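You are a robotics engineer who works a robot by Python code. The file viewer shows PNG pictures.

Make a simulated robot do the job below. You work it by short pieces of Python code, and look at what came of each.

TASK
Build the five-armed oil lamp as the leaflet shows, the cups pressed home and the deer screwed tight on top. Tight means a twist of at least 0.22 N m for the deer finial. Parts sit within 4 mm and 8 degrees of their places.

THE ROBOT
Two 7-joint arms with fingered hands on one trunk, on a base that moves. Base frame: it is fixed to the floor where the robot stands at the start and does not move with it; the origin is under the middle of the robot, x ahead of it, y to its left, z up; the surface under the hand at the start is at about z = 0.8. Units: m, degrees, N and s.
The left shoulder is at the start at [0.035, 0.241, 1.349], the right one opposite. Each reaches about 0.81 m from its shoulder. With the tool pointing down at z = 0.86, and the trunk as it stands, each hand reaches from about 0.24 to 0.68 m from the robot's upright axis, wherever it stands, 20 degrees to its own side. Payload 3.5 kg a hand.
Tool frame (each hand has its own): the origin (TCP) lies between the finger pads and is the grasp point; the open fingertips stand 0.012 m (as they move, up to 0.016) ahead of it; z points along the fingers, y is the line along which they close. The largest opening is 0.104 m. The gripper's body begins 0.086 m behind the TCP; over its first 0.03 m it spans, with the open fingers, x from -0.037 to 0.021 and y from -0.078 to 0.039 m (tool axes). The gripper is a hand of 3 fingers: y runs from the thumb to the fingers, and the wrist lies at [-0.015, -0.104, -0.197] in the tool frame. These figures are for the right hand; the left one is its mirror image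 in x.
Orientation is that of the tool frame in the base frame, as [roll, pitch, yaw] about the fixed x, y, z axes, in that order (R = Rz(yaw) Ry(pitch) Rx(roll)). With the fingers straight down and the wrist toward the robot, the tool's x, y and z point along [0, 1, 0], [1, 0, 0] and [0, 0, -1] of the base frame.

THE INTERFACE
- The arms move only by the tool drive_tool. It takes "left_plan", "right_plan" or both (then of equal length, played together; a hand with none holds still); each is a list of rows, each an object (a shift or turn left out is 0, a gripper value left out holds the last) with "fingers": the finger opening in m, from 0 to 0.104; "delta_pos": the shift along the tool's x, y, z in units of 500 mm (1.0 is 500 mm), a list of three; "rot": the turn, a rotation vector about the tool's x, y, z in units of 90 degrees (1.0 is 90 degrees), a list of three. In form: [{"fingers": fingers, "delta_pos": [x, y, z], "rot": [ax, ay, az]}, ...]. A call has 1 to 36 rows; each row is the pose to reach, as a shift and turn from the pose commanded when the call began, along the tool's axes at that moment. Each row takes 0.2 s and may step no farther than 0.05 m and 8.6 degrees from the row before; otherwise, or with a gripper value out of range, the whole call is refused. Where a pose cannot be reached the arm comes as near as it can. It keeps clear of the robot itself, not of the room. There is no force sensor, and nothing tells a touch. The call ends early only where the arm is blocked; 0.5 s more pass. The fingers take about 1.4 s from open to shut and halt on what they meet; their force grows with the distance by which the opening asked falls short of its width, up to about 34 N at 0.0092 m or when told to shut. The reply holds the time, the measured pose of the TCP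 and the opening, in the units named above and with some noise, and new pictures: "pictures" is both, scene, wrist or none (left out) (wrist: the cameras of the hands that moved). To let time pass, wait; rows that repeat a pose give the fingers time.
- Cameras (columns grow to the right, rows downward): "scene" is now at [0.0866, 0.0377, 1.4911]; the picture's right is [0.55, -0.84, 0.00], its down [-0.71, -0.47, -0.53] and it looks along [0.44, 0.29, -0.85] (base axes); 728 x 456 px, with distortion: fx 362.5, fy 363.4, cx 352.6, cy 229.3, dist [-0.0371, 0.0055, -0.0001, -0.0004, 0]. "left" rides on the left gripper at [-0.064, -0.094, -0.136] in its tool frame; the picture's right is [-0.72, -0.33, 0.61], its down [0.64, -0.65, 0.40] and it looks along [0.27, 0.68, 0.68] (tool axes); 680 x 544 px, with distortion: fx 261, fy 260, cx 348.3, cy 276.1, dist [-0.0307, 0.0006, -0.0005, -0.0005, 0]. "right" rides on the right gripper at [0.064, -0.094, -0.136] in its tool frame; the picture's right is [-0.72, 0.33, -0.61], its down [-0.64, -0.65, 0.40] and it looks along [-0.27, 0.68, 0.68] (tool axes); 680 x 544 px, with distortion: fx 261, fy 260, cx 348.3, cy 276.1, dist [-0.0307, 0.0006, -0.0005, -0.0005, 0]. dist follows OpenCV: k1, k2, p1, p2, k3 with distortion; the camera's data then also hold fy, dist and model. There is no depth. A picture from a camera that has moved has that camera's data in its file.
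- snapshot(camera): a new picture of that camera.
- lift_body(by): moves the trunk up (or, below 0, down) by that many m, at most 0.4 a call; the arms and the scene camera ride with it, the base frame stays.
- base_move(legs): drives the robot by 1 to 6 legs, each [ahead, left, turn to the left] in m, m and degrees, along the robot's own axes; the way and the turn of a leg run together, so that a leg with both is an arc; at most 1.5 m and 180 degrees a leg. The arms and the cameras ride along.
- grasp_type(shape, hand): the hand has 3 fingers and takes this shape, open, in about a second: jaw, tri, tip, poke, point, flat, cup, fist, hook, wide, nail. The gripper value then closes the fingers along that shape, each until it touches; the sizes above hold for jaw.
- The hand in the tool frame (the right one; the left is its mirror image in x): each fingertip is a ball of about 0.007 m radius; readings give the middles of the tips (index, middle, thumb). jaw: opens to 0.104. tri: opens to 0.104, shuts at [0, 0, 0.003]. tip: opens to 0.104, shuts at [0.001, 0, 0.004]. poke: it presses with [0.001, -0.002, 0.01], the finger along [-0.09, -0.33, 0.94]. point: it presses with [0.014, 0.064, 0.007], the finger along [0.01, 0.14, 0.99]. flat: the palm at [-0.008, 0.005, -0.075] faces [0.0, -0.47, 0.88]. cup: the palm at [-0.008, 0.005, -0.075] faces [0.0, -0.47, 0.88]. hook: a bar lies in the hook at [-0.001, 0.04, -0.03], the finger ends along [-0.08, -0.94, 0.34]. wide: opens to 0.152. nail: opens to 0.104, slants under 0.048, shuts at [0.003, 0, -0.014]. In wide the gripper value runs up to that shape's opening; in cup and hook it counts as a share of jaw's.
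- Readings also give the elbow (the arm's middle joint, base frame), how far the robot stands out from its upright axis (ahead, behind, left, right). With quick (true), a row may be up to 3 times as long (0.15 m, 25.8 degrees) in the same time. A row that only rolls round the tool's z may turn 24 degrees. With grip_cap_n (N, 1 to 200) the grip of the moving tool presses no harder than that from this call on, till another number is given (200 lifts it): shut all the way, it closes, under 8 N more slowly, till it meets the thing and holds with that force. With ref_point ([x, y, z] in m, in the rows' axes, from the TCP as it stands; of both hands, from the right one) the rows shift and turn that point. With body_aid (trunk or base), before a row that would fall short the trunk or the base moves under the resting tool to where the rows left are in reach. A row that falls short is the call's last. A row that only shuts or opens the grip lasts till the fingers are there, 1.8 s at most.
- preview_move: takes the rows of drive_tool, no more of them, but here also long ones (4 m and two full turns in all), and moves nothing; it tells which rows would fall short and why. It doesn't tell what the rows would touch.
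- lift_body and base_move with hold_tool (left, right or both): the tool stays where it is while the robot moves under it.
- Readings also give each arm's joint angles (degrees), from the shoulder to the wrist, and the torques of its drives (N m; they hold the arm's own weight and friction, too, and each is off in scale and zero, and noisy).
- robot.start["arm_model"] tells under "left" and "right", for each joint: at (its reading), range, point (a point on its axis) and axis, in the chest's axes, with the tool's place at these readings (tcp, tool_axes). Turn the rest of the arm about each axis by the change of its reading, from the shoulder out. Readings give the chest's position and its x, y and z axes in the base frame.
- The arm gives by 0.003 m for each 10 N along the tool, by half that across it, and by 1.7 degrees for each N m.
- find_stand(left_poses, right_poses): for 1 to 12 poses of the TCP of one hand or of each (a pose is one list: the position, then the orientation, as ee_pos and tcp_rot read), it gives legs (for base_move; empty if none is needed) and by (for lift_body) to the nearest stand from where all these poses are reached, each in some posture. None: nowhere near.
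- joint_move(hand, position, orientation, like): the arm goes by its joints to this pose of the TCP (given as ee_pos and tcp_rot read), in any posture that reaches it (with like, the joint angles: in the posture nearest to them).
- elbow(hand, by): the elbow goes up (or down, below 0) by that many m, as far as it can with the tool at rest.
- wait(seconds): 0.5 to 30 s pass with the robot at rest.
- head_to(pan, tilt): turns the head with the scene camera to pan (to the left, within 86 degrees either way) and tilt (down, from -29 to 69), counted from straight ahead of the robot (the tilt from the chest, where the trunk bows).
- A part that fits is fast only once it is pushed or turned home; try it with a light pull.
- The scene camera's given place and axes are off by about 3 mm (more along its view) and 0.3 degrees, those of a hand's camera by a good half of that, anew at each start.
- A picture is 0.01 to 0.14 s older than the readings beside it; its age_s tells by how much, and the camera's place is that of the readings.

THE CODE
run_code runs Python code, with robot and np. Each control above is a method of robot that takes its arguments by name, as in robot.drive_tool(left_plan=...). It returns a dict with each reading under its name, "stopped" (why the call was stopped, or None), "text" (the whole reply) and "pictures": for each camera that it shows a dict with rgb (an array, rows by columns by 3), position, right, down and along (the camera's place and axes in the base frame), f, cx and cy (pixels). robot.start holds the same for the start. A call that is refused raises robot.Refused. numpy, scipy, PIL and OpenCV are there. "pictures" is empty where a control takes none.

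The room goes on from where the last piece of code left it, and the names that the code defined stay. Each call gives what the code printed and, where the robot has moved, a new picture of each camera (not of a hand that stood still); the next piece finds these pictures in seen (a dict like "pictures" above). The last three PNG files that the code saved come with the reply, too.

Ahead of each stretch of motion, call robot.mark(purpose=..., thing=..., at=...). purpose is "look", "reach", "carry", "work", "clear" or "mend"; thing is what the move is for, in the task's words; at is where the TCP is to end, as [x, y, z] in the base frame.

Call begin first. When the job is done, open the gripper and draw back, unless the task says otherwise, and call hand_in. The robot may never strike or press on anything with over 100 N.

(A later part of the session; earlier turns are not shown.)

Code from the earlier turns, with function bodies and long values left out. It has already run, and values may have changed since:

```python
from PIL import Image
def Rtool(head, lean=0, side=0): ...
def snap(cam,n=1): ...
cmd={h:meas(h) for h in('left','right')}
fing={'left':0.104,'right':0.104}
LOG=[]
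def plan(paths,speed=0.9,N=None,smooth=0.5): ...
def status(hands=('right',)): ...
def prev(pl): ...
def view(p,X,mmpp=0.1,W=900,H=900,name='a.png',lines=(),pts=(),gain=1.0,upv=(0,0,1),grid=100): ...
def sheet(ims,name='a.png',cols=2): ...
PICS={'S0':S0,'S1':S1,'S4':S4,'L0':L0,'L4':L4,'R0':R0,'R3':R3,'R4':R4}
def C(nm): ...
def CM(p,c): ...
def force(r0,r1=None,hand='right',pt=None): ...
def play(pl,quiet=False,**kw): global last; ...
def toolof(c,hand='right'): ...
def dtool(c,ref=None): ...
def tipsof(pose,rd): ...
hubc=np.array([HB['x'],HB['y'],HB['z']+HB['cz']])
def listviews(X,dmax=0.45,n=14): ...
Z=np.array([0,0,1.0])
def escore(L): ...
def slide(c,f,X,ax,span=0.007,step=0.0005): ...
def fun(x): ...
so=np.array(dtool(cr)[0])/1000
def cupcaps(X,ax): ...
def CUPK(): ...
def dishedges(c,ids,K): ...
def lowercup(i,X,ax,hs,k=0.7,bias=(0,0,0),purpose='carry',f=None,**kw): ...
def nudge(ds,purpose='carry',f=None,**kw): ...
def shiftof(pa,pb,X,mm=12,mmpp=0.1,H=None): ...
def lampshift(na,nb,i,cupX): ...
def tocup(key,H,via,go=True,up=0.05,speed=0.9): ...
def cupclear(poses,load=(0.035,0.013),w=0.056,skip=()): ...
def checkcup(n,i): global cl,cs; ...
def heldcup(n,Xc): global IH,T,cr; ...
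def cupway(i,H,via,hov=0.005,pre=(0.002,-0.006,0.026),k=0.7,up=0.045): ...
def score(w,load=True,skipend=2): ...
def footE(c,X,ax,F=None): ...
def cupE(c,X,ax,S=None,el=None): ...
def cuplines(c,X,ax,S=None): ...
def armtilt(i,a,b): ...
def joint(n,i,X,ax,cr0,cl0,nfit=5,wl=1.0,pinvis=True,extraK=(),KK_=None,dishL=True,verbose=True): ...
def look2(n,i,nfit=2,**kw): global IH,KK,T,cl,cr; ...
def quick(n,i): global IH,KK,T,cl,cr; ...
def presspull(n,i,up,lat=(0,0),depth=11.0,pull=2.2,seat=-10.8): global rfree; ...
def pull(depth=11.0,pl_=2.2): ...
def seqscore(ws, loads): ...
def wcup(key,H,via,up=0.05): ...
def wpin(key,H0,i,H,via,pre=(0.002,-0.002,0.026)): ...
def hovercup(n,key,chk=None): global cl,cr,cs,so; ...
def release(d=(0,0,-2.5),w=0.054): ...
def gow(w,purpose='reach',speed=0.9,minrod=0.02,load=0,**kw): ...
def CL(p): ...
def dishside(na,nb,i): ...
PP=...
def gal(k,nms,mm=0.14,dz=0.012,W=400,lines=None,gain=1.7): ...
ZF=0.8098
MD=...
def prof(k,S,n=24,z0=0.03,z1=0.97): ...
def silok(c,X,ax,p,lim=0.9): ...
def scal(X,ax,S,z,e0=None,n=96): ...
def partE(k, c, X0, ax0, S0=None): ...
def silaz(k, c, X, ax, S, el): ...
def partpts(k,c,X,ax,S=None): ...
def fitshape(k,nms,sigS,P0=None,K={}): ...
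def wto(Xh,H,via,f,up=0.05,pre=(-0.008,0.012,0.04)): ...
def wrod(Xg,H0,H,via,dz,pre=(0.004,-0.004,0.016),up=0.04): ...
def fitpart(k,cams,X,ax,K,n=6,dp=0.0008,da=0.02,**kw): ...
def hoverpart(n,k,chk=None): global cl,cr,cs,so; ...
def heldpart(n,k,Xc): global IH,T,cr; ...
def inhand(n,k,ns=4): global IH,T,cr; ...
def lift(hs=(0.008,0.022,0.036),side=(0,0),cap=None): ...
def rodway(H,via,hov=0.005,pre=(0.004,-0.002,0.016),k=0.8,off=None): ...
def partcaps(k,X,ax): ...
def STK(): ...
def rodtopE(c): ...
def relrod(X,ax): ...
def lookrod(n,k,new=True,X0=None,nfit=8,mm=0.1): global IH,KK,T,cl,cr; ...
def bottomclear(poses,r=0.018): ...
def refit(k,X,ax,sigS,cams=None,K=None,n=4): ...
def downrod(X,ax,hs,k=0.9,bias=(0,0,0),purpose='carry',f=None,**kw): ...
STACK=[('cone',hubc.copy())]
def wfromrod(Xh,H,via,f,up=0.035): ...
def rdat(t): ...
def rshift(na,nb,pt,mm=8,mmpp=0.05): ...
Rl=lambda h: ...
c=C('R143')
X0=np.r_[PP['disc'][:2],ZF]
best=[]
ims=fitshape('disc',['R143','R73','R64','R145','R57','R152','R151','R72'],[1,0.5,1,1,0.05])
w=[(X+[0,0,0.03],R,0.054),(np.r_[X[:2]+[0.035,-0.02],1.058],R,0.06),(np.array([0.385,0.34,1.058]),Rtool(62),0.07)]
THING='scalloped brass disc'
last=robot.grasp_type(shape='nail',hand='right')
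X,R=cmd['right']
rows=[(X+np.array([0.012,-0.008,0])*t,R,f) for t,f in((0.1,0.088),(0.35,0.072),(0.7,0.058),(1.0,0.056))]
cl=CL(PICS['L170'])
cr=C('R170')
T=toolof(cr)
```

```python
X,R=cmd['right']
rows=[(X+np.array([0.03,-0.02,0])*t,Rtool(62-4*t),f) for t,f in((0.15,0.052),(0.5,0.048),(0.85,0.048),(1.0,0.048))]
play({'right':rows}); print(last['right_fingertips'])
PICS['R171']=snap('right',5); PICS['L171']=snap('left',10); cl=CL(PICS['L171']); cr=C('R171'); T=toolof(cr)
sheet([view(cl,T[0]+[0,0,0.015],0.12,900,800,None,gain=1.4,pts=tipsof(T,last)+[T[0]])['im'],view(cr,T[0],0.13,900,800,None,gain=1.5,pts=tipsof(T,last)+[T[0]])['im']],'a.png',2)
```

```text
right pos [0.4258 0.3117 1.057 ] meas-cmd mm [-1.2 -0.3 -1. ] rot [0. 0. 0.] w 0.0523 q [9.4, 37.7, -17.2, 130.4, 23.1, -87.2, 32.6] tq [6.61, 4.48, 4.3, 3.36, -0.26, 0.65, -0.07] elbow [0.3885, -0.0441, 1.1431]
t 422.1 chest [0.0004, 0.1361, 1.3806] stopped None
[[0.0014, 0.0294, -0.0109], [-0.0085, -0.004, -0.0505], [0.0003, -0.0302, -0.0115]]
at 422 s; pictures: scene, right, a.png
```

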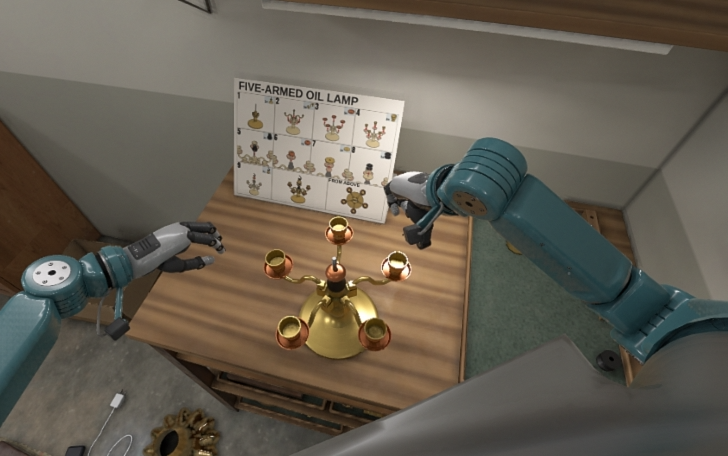

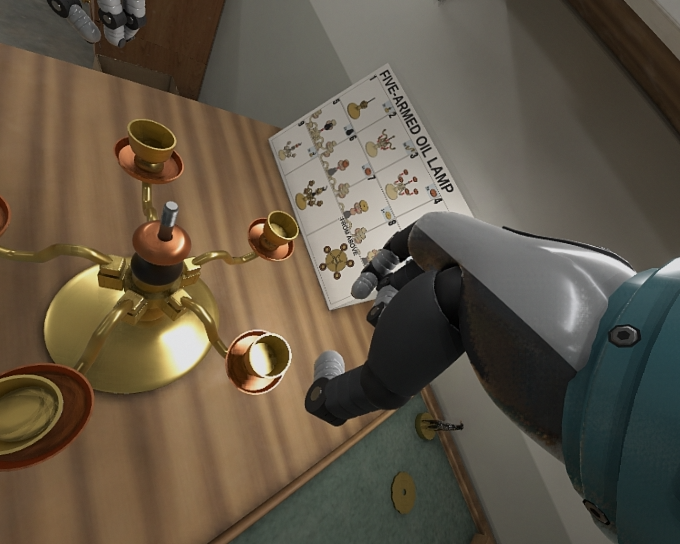

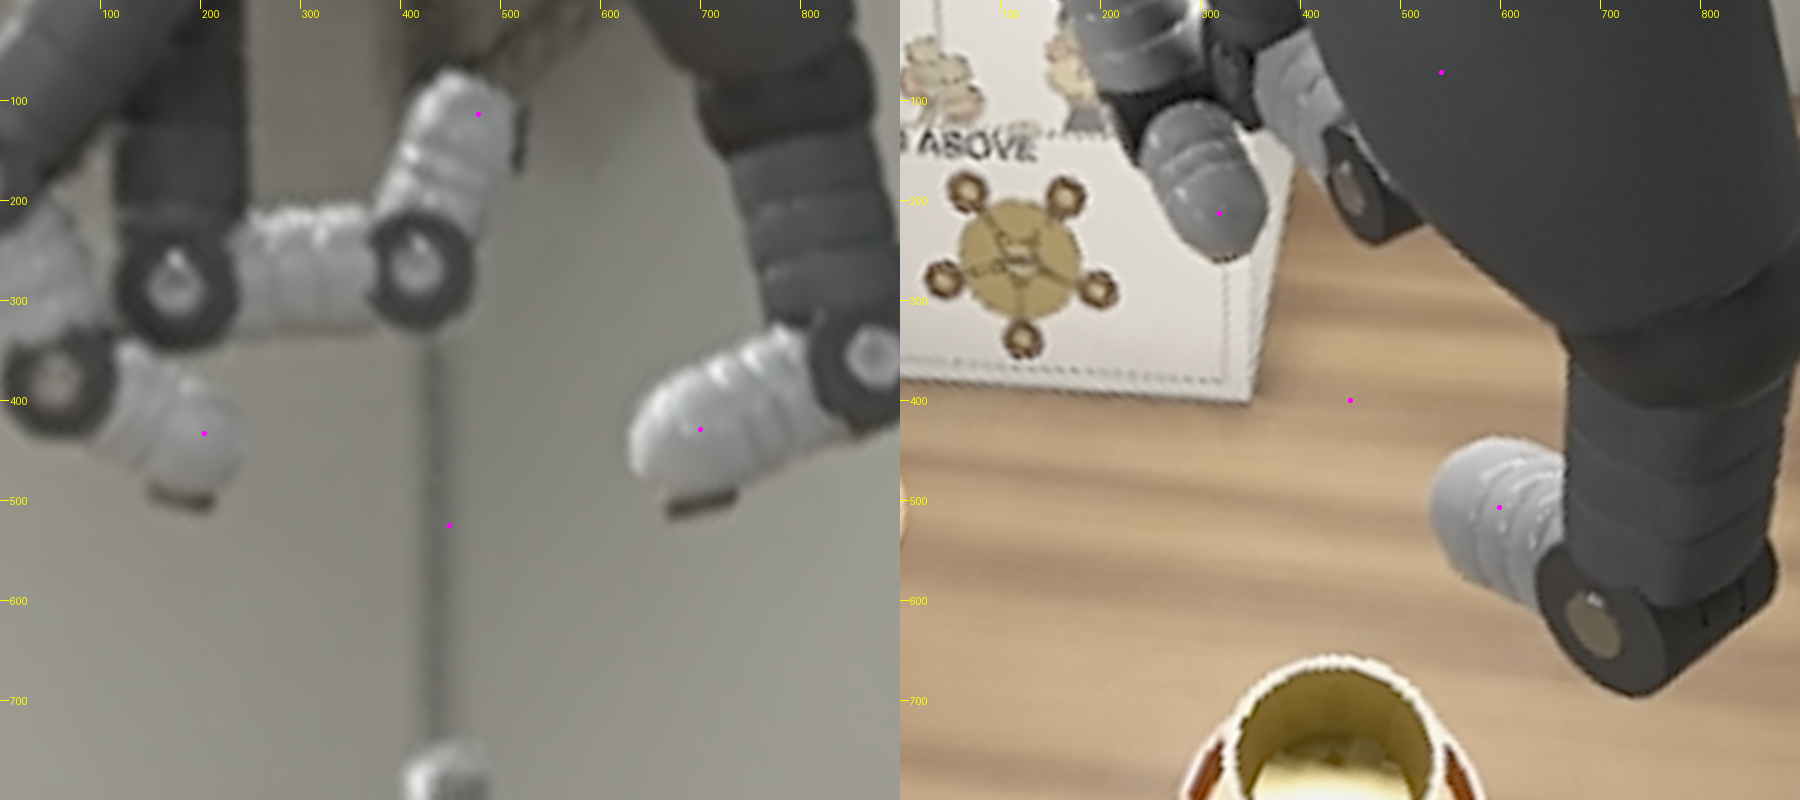

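```python
import inspect
p=snap('scene',4); Image.fromarray(p['rgb']).resize((1456,912),Image.LANCZOS).save('a.png')
print(last['text'])
```

```text
time: 422.1
left_ee_pos: [0.2367, 0.5871, 0.9961]
left_tcp_rot: [145.1, 0.1, 75.8]
left_width: 0.0115
left_shape: jaw
left_fingertips: [[-0.0059, 0.013, 0.0042], [0.0108, 0.0132, 0.0036], [0.0, -0.0144, 0.0027]]
left_joint angles: [34.9, 25.6, -42.5, 68.4, 111.6, -44.5, -82.1]
left_joint torques: [12.96, 2.58, 3.54, 3.96, 0.61, 0.15, 0.01]
left_elbow: [-0.176, 0.4949, 1.1545]
right_ee_pos: [0.4258, 0.3117, 1.057]
right_tcp_rot: [180.0, 0.0, 148.0]
right_width: 0.0523
right_shape: nail
right_fingertips: [[0.0014, 0.0294, -0.0109], [-0.0085, -0.004, -0.0505], [0.0003, -0.0302, -0.0115]]
right_joint angles: [9.4, 37.7, -17.2, 130.4, 23.1, -87.2, 32.6]
right_joint torques: [6.61, 4.48, 4.3, 3.36, -0.26, 0.65, -0.07]
right_elbow: [0.3885, -0.0441, 1.1431]
right joints allow a turn about the tool's z of: [60.0, -230.0]
trunk travel left (down, up): [-0.474, 0.28]
robot x, y, heading: [-0.0053, 0.127, 54.6]
stands out: [0.546, 0.24, 0.43, 0.492]
chest position: [0.0004, 0.1361, 1.3806]
chest axes: [[0.578, 0.8155, -0.0303], [-0.8158, 0.5783, 0.0], [0.0175, 0.0247, 0.9995]]
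head pan, tilt: [-22.0, 52.0]
at 422 s; pictures: a.png
```

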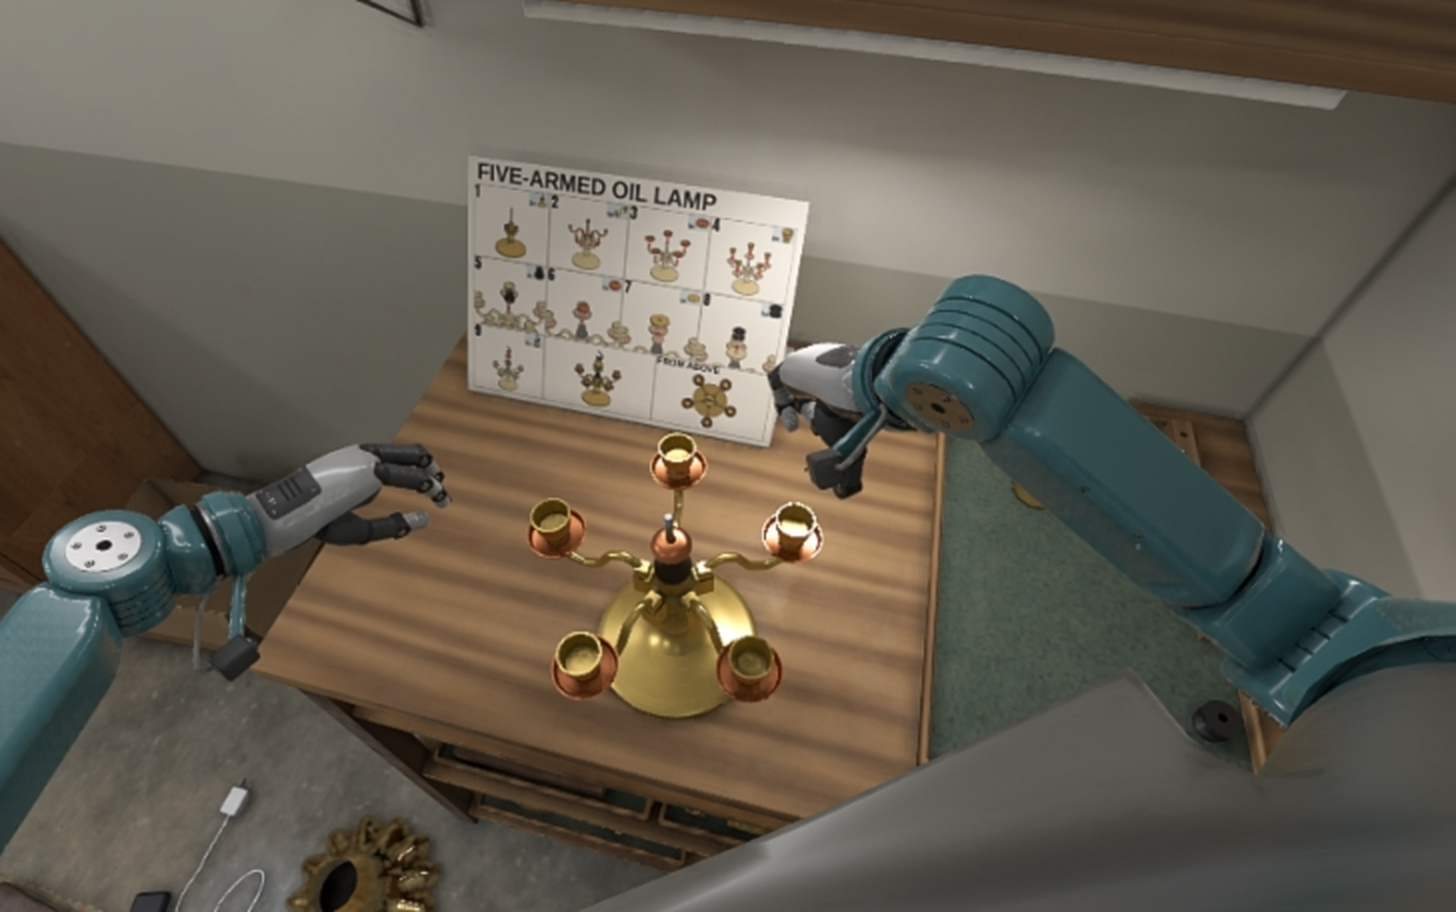

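```python
print(listviews(PP['disc']))
nms=[s.split(':')[0] for s in listviews(PP['disc'])][:8]
sheet(gal('disc',nms,mm=0.18,dz=0.002,W=480),'a.png',4)
THING='scalloped brass disc'
Xh=PP['disc']+[0,0,0.035]
w=[(np.array([0.56,0.25,1.01]),Rtool(40),0.054),(Xh+[-0.012,0.012,0.05],Rtool(19),0.056),(Xh,Rtool(17),0.056)]
print(seqscore([w],[False]))
pl=plan({'right':w},speed=0.85); prev(pl)
for p in pl['right']: print(p[0].round(3),round(p[2],4))
```

```text
['R144:173/az82/el76', 'R143:209/az83/el79', 'R73:213/az-124/el47', 'R72:226/az-123/el50', 'R72b:226/az-123/el50', 'R57:231/az-119/el64', 'R64:251/az-134/el39', 'R113:253/az146/el42', 'R74:260/az-123/el57', 'R63:262/az-133/el41', 'R89:263/az-166/el43', 'R112:276/az148/el48', 'R122:285/az176/el36', 'R7:285/az-143/el39']
[{'n': 12, 'marg': 14.3, 'err': 0.0, 'q2': 44, 'v': -0.219, 'rod': 0.125, 'cups': 0.074, 'end': [9.0, 39.0, 0.0, 56.0, 25.0, -37.0, 26.0]}]
13 rows; every row is in reach
right fingertips at the last pose, as now bent (base frame): [[0.745, 0.129, 0.855], [0.716, 0.109, 0.894], [0.689, 0.11, 0.855]]
[0.435 0.308 1.055] 0.0484
[0.457 0.298 1.047] 0.0494
[0.491 0.282 1.035] 0.0509
[0.525 0.266 1.023] 0.0524
[0.557 0.249 1.008] 0.054
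[0.585 0.229 0.99 ] 0.0543
[0.612 0.208 0.969] 0.0547
[0.638 0.187 0.949] 0.0551
[0.664 0.166 0.928] 0.0554
[0.689 0.146 0.907] 0.0558
[0.708 0.129 0.877] 0.056
[0.716 0.122 0.854] 0.056
[0.718 0.12  0.845] 0.056
at 422 s; pictures: scene, a.png
```

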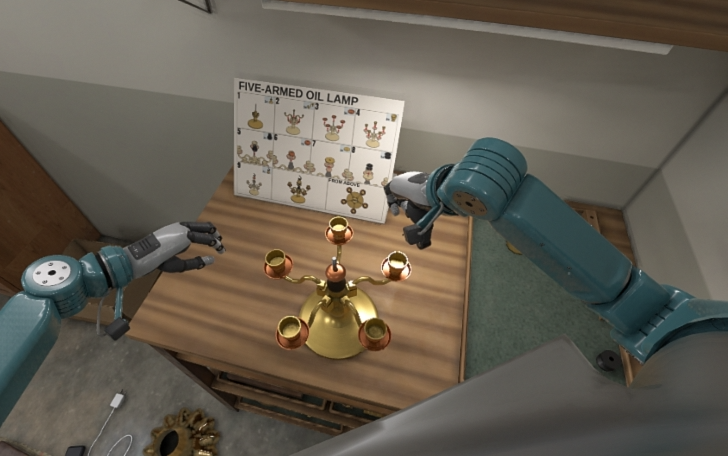

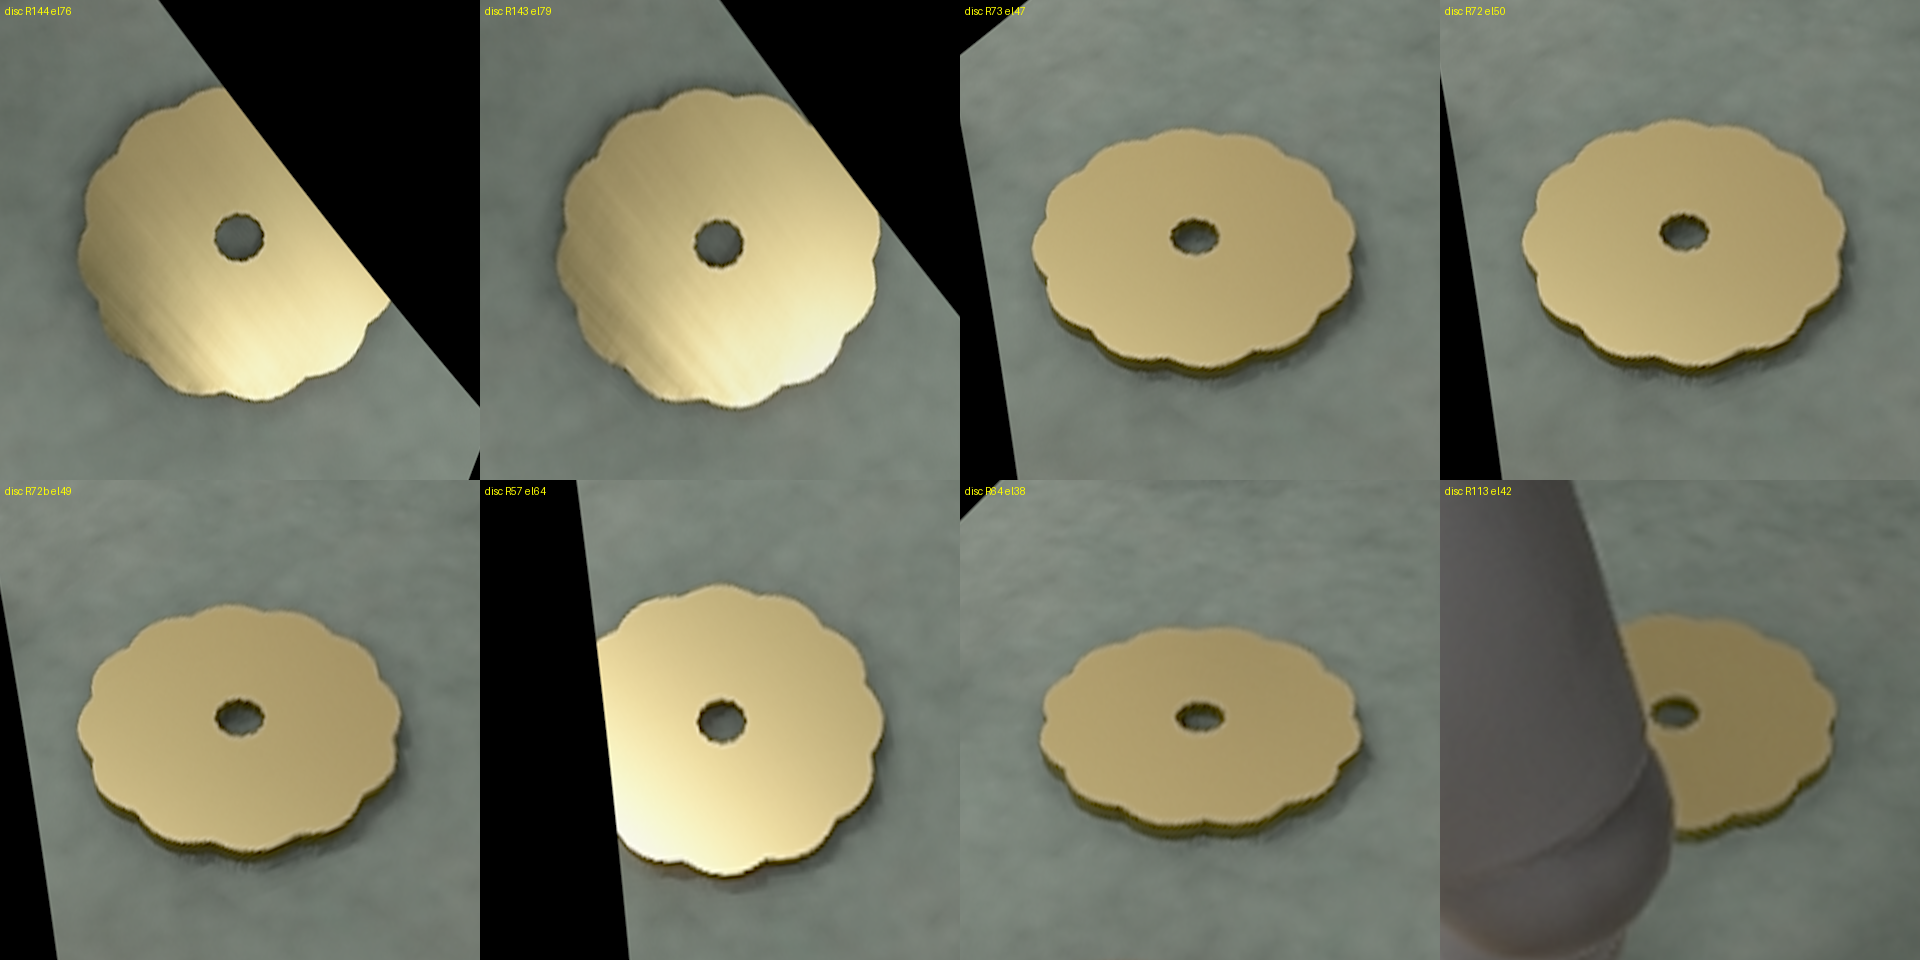

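```python
Xh=PP['disc']+[0,0,0.026]
w=[(np.array([0.56,0.25,1.01]),Rtool(40),0.051),(Xh+[-0.012,0.012,0.05],Rtool(19),0.054),(Xh,Rtool(17),0.054)]
gow(w,'reach',speed=0.85)
print(last['right_fingertips'])
Xc=hoverpart(172,'disc')
```

```text
13 rows; every row is in reach
right fingertips at the last pose, as now bent (base frame): [[0.745, 0.129, 0.846], [0.716, 0.109, 0.885], [0.689, 0.11, 0.846]]
rod 0.125
right pos [0.7166 0.1182 0.8336] meas-cmd mm [-1.5 -1.9 -2.1] rot [0.13 0.25 0.3 ] w 0.0538 q [10.3, 38.5, -0.7, 52.9, 26.3, -34.2, 24.1] tq [5.81, 10.0, 4.31, 3.31, -0.09, 0.66, -0.04] elbow [0.3961, -0.0437, 1.1526]
t 425.3 chest [0.0004, 0.1362, 1.3799] stopped None
[[0.0006, 0.0332, -0.0101], [-0.0098, -0.0045, -0.0471], [0.0001, -0.0354, -0.0116]]
scores [39.8, 39.8, 39.8, 39.8, 39.8, 39.7] sd [0.19 0.06 0.3 ] [0.2 0.2]
[0.7183 0.1192 0.8099] [ 0.1044 -0.868   0.1518] (array([-0.4, -1.8, -2.3]), array([0.14, 0.18, 0.39]))
at 425 s; pictures: scene, right, a.png
```

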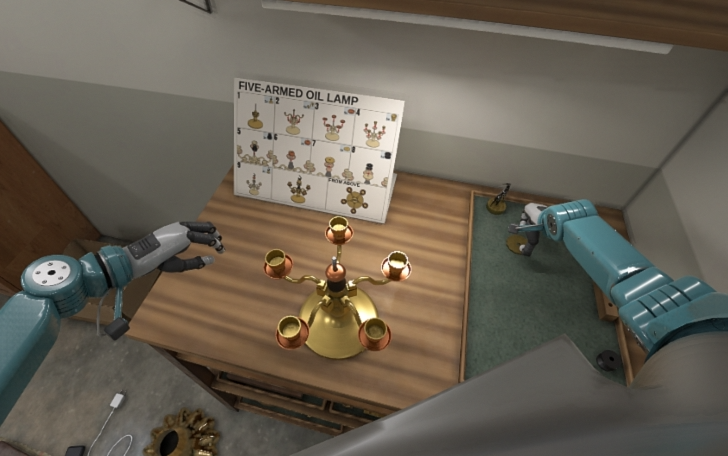

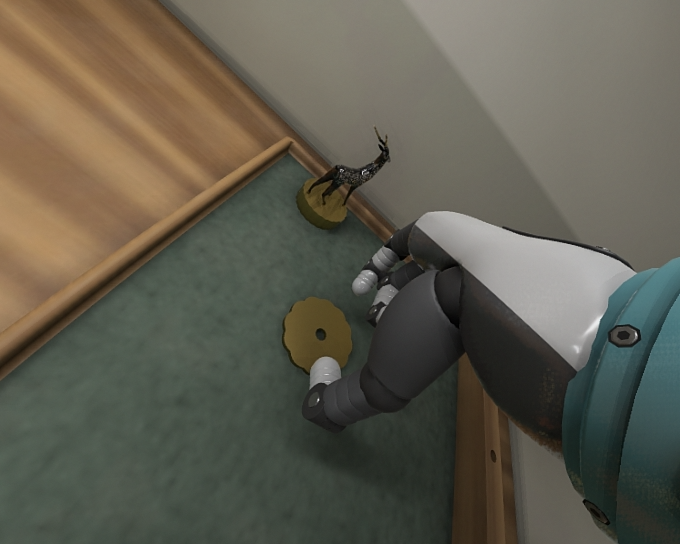

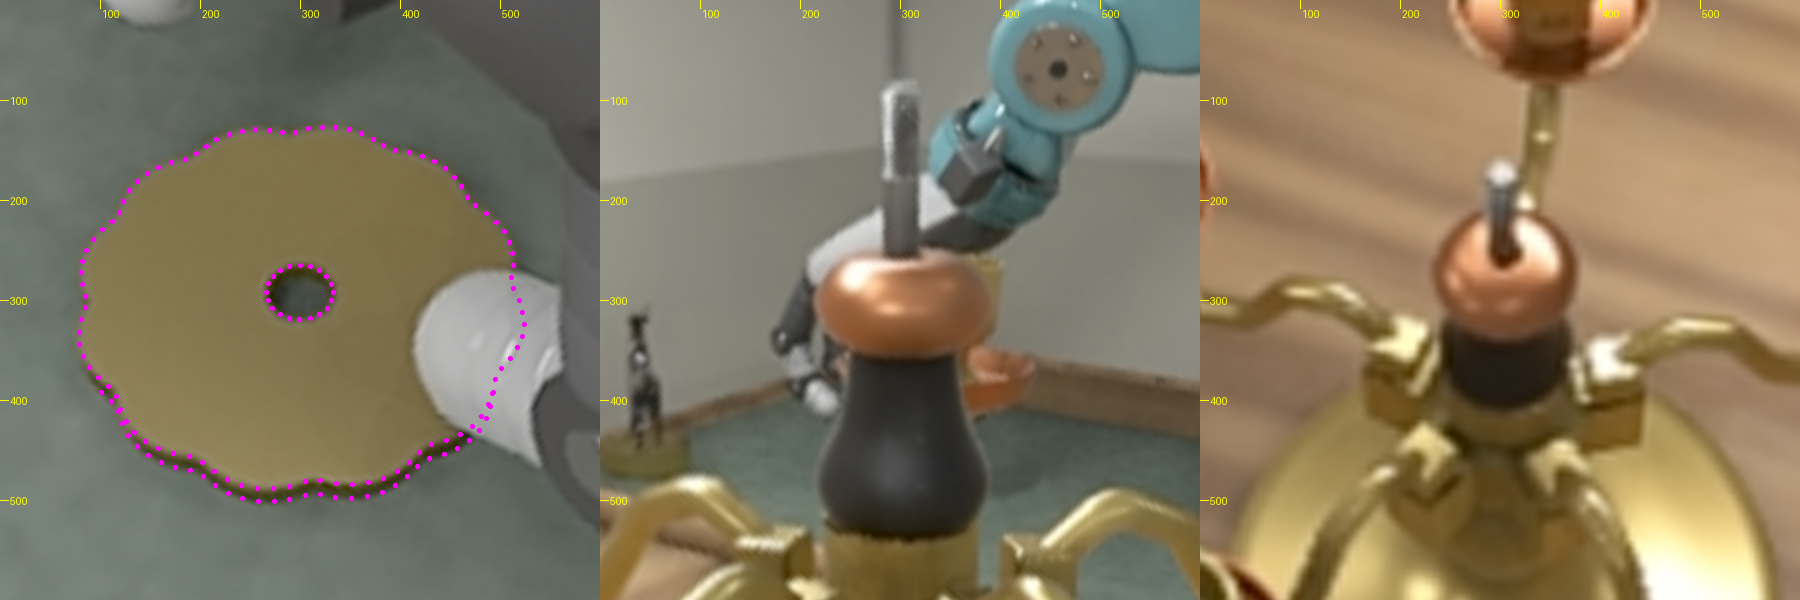

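```python
T=toolof(cr); tp=tipsof(T,last); print(tp)
ims=[]
for t in (tp[0],tp[2]):
    ims.append(view(cr,t,0.07,600,600,None,gain=1.5,pts=[t],upv=(0,0,1))['im'])
ims.append(view(cr,T[0]+[0,0,0.0],0.2,600,600,None,gain=1.5,pts=tp)['im'])
cl=CL(PICS['L172']); cs=CM(PICS['S172'],'S')
ims.append(view(cl,T[0],0.25,600,600,None,gain=1.5,pts=tp)['im']); ims.append(view(cs,T[0],0.25,600,600,None,gain=1.5,pts=tp)['im'])
sheet(ims,'a.png',3)
for i in range(-6,0): print(LOG[i][1]['time'],LOG[i][1]['right_width'],LOG[i][1]['right_shape'],LOG[i][1]['right_fingertips'])
```

```text
[array([0.7493, 0.1287, 0.8434]), array([0.7165, 0.1074, 0.8805]), array([0.684 , 0.1077, 0.8451])]
415.7 0.0265 jaw [[0.006, 0.0193, 0.0043], [-0.0116, 0.0214, 0.0048], [-0.001, -0.0238, 0.003]]
417.2 0.0509 jaw [[0.0065, 0.033, 0.0051], [-0.0117, 0.0327, 0.0043], [0.0, -0.0334, 0.0033]]
418.5 0.0706 jaw [[0.0065, 0.0419, 0.0043], [-0.0109, 0.0418, 0.0039], [-0.0004, -0.0435, 0.0029]]
420.7 0.0591 nail [[0.0001, 0.0335, -0.0049], [-0.0098, -0.005, -0.0479], [0.0008, -0.0338, -0.0081]]
422.1 0.0523 nail [[0.0014, 0.0294, -0.0109], [-0.0085, -0.004, -0.0505], [0.0003, -0.0302, -0.0115]]
425.3 0.0538 nail [[0.0006, 0.0332, -0.0101], [-0.0098, -0.0045, -0.0471], [0.0001, -0.0354, -0.0116]]
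at 425 s; pictures: a.png
```

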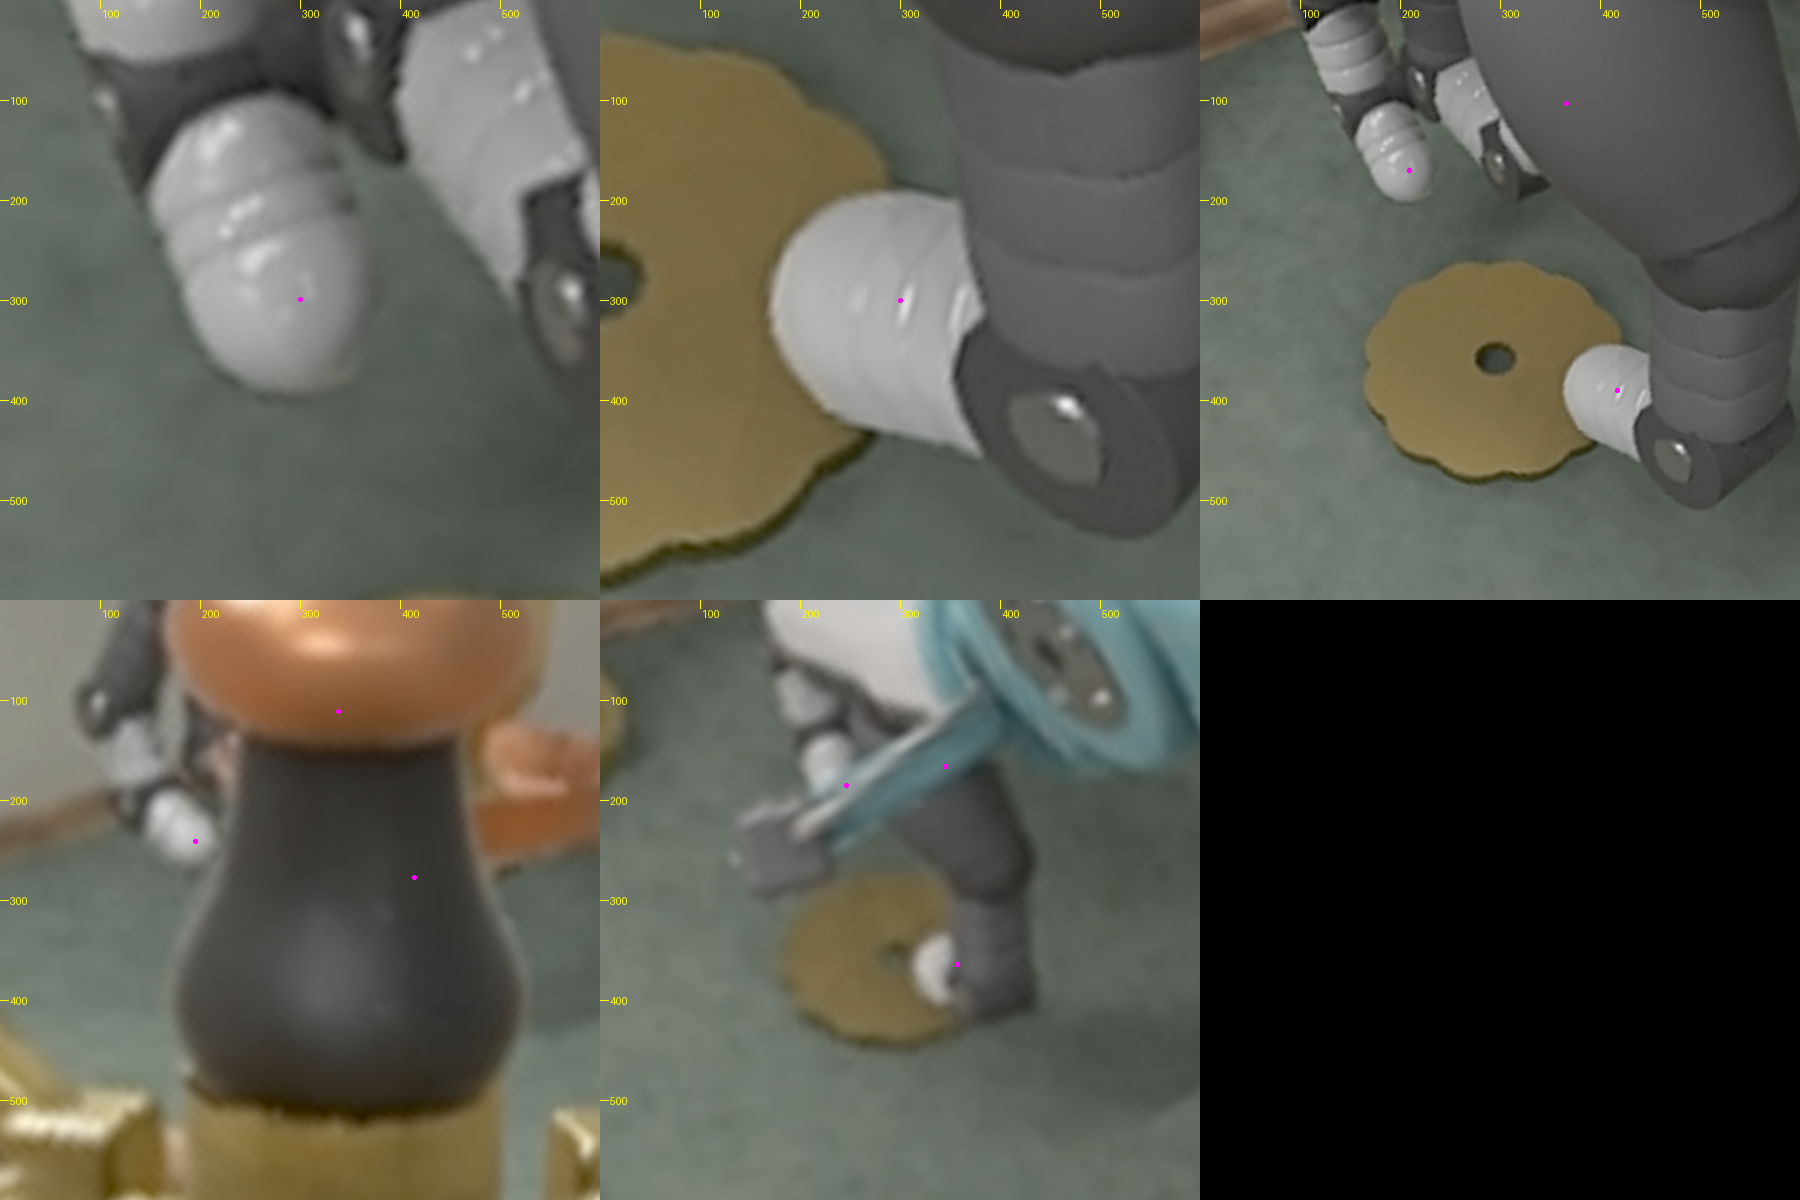

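```python
R=Rtool(17); Xg=np.r_[Xc[:2],0.8122]-R@np.array([0.0008,-0.0007,0])-so
robot.mark(purpose='reach',thing=THING,at=Xg.tolist())
rfree=last
play({'right':[(Xg+[0,0,0.014],R,0.054),(Xg+[0,0,0.006],R,0.054),(Xg+[0,0,0.0015],R,0.054),(Xg,R,0.054)]})
print(last['right_fingertips'],force(rfree)[0])
def lookdisc(n,ns=6,X0=None,mm=0.13,fit=True):
    global cr,T,so
    PICS['R%d'%n]=snap('right',ns); PICS['S%d'%n]=snap('scene',4); PICS['L%d'%n]=snap('left',4)
    cr=C('R%d'%n); T=toolof(cr); so=np.array(dtool(cr)[0])/1000; print('seen-cmd',dtool(cr),'tool z',T[0][2].round(4))
    X0=Xc if X0 is None else X0; tp=tipsof(T,last)
    KK=[(tp[0],tp[0]+T[1]@np.array([0,0.016,-0.008]),0.010),(tp[2],tp[2]+T[1]@np.array([0,-0.018,-0.008]),0.012),(tp[2]+T[1]@np.array([0,-0.018,-0.008]),T[0]+T[1]@np.array([0,-0.05,-0.06]),0.014),(T[0]+T[1]@np.array([0,-0.05,-0.06]),T[0]+T[1]@np.array([0,-0.035,-0.085]),0.02)]
    X,ax=(fitpart('disc',[cr],X0,Z,KK,n=8,dp=0.0008,da=0.02,sp=0.002,sa=0.05) if fit else (X0,Z))
    print('disc',X,(X-X0)*1000,np.degrees(ax[:2]).round(1),'in hand',(T[1].T@(X-T[0])*1000).round(1))
    ims=[view(cr,X+[0,0,0.004],mm,800,700,None,gain=1.6,pts=l)['im'] for l in (partpts('disc',cr,X,ax)+[tp[0],tp[2]],())]
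    ims+=[view(CL(PICS['L%d'%n]),X+[0,0,0.01],0.2,800,700,None,gain=1.5)['im'],view(CM(PICS['S%d'%n],'S'),X+[0,0,0.01],0.2,800,700,None,gain=1.5)['im']]
    sheet(ims,'a.png',2); return X,ax
X,ax=lookdisc(173)
```

```text
right pos [0.719  0.119  0.8144] meas-cmd mm [-0.6 -1.4 -0.1] rot [0.13 0.25 0.3 ] w 0.0538 q [14.5, 36.8, -2.6, 44.2, 27.8, -29.2, 20.4] tq [6.36, 9.87, 3.83, 2.92, -0.05, 0.8, -0.05] elbow [0.4016, -0.0254, 1.1483]
t 426.4 chest [0.0004, 0.1361, 1.3799] stopped None
[[0.0006, 0.0332, -0.0101], [-0.0098, -0.0045, -0.0471], [0.0001, -0.0354, -0.0116]] [-2.0651 -1.0984  3.0913]
seen-cmd (array([-0.4, -0.3, -0.7]), array([0.15, 0.24, 0.33])) tool z 0.8138
scores [40.0, 40.0, 40.0, 39.9, 39.9, 39.9, 39.9, 26.1] sd [0.45 0.11 0.58] [0.4 0.5]
disc [0.7182 0.1204 0.8101] [-0.0151  1.1881  0.2151] [-0.1  0.2] in hand [ 0.5 -0.8  3.7]
at 426 s; pictures: scene, right, a.png
```

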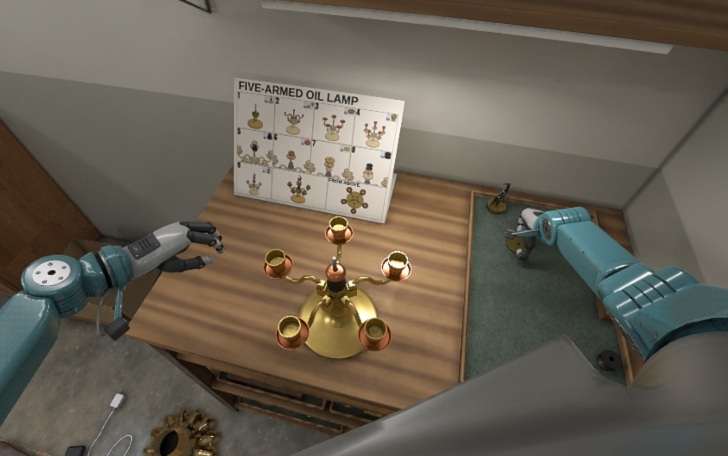

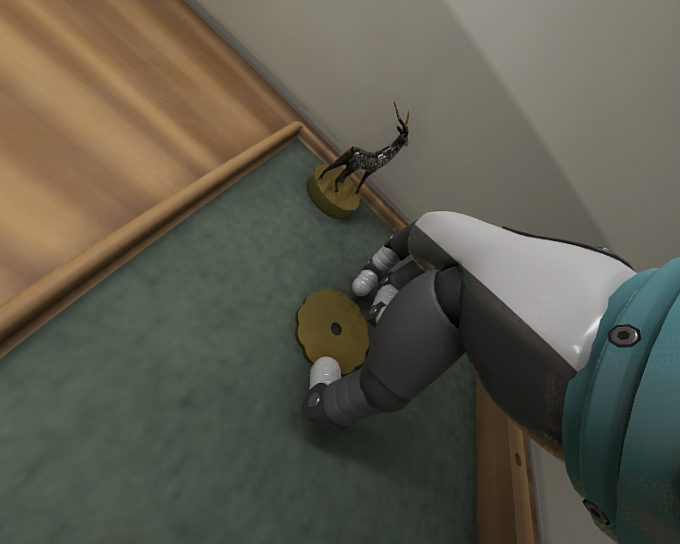

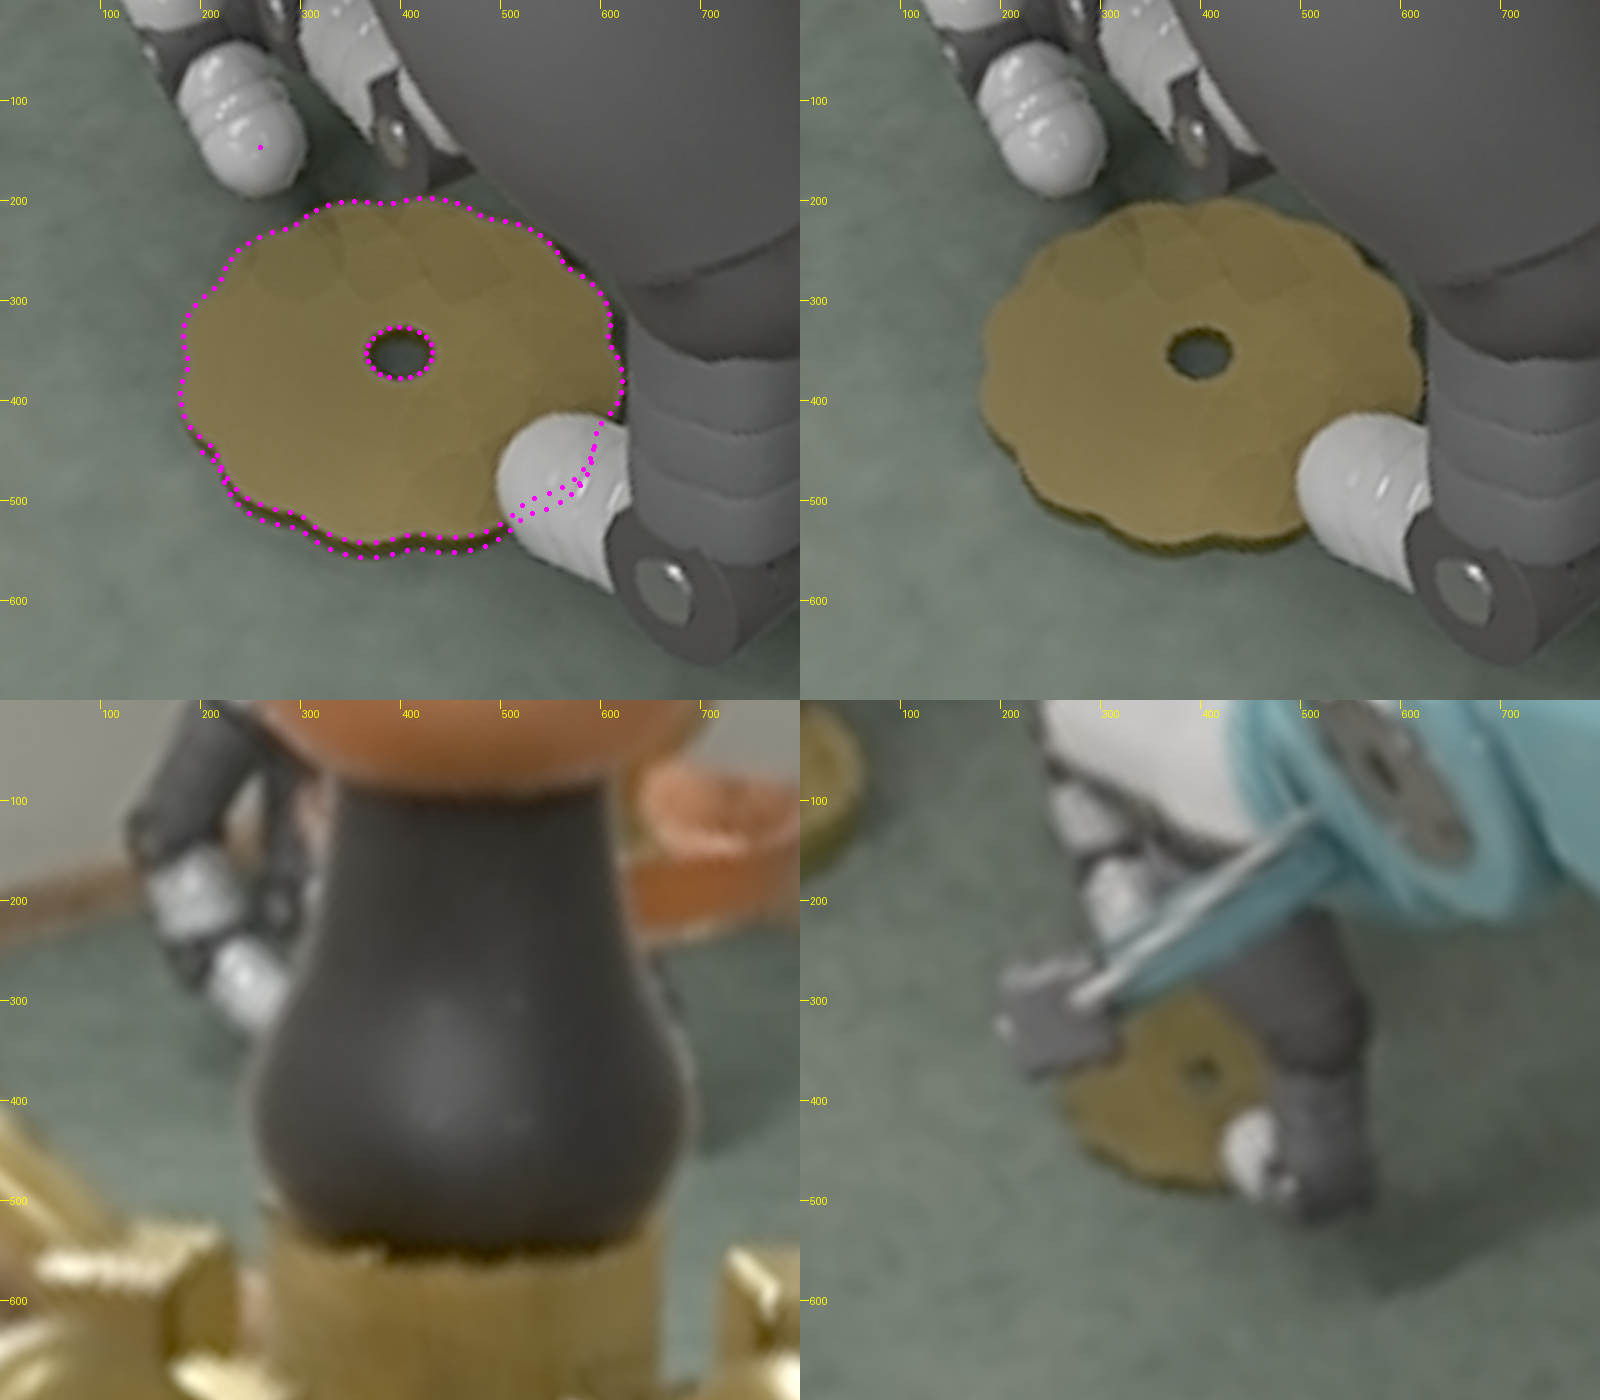

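```python
rfree=last
nudge([(0,0,-2),(0,0,-4),(0,0,-5.2)],'reach')
X,ax=lookdisc(174)
```

```text
right pos [0.7196 0.1195 0.8072] meas-cmd mm [ 0.  -0.9 -2.1] rot [ 0.07  0.12 -0.3 ] w 0.0538 q [15.8, 36.2, -3.0, 41.4, 27.7, -27.7, 20.0] tq [7.27, 9.63, 3.66, 2.89, -0.04, 0.73, -0.02] elbow [0.4024, -0.0187, 1.1478]
t 427.3 chest [0.0004, 0.1362, 1.3799] stopped None
force [ 0.771   0.0067 -0.715 ] vs free [ 0.771   0.0067 -0.715 ] [[0.0006, 0.0332, -0.0101], [-0.0098, -0.0045, -0.0471], [0.0001, -0.0354, -0.0116]]
seen-cmd (array([ 0.4, -0.9, -1.4]), array([ 0.07,  0.09, -0.14])) tool z 0.8079
scores [38.8, 38.8, 38.7, 38.7, 38.7, 38.7, 38.7, 23.3] sd [0.46 0.11 0.55] [0.4 0.5]
disc [0.7183 0.1203 0.8105] [0.0004 1.0954 0.5994] [-0.1 -0.2] in hand [ 1.2 -1.4 -2.6]
at 427 s; pictures: scene, right, a.png
```

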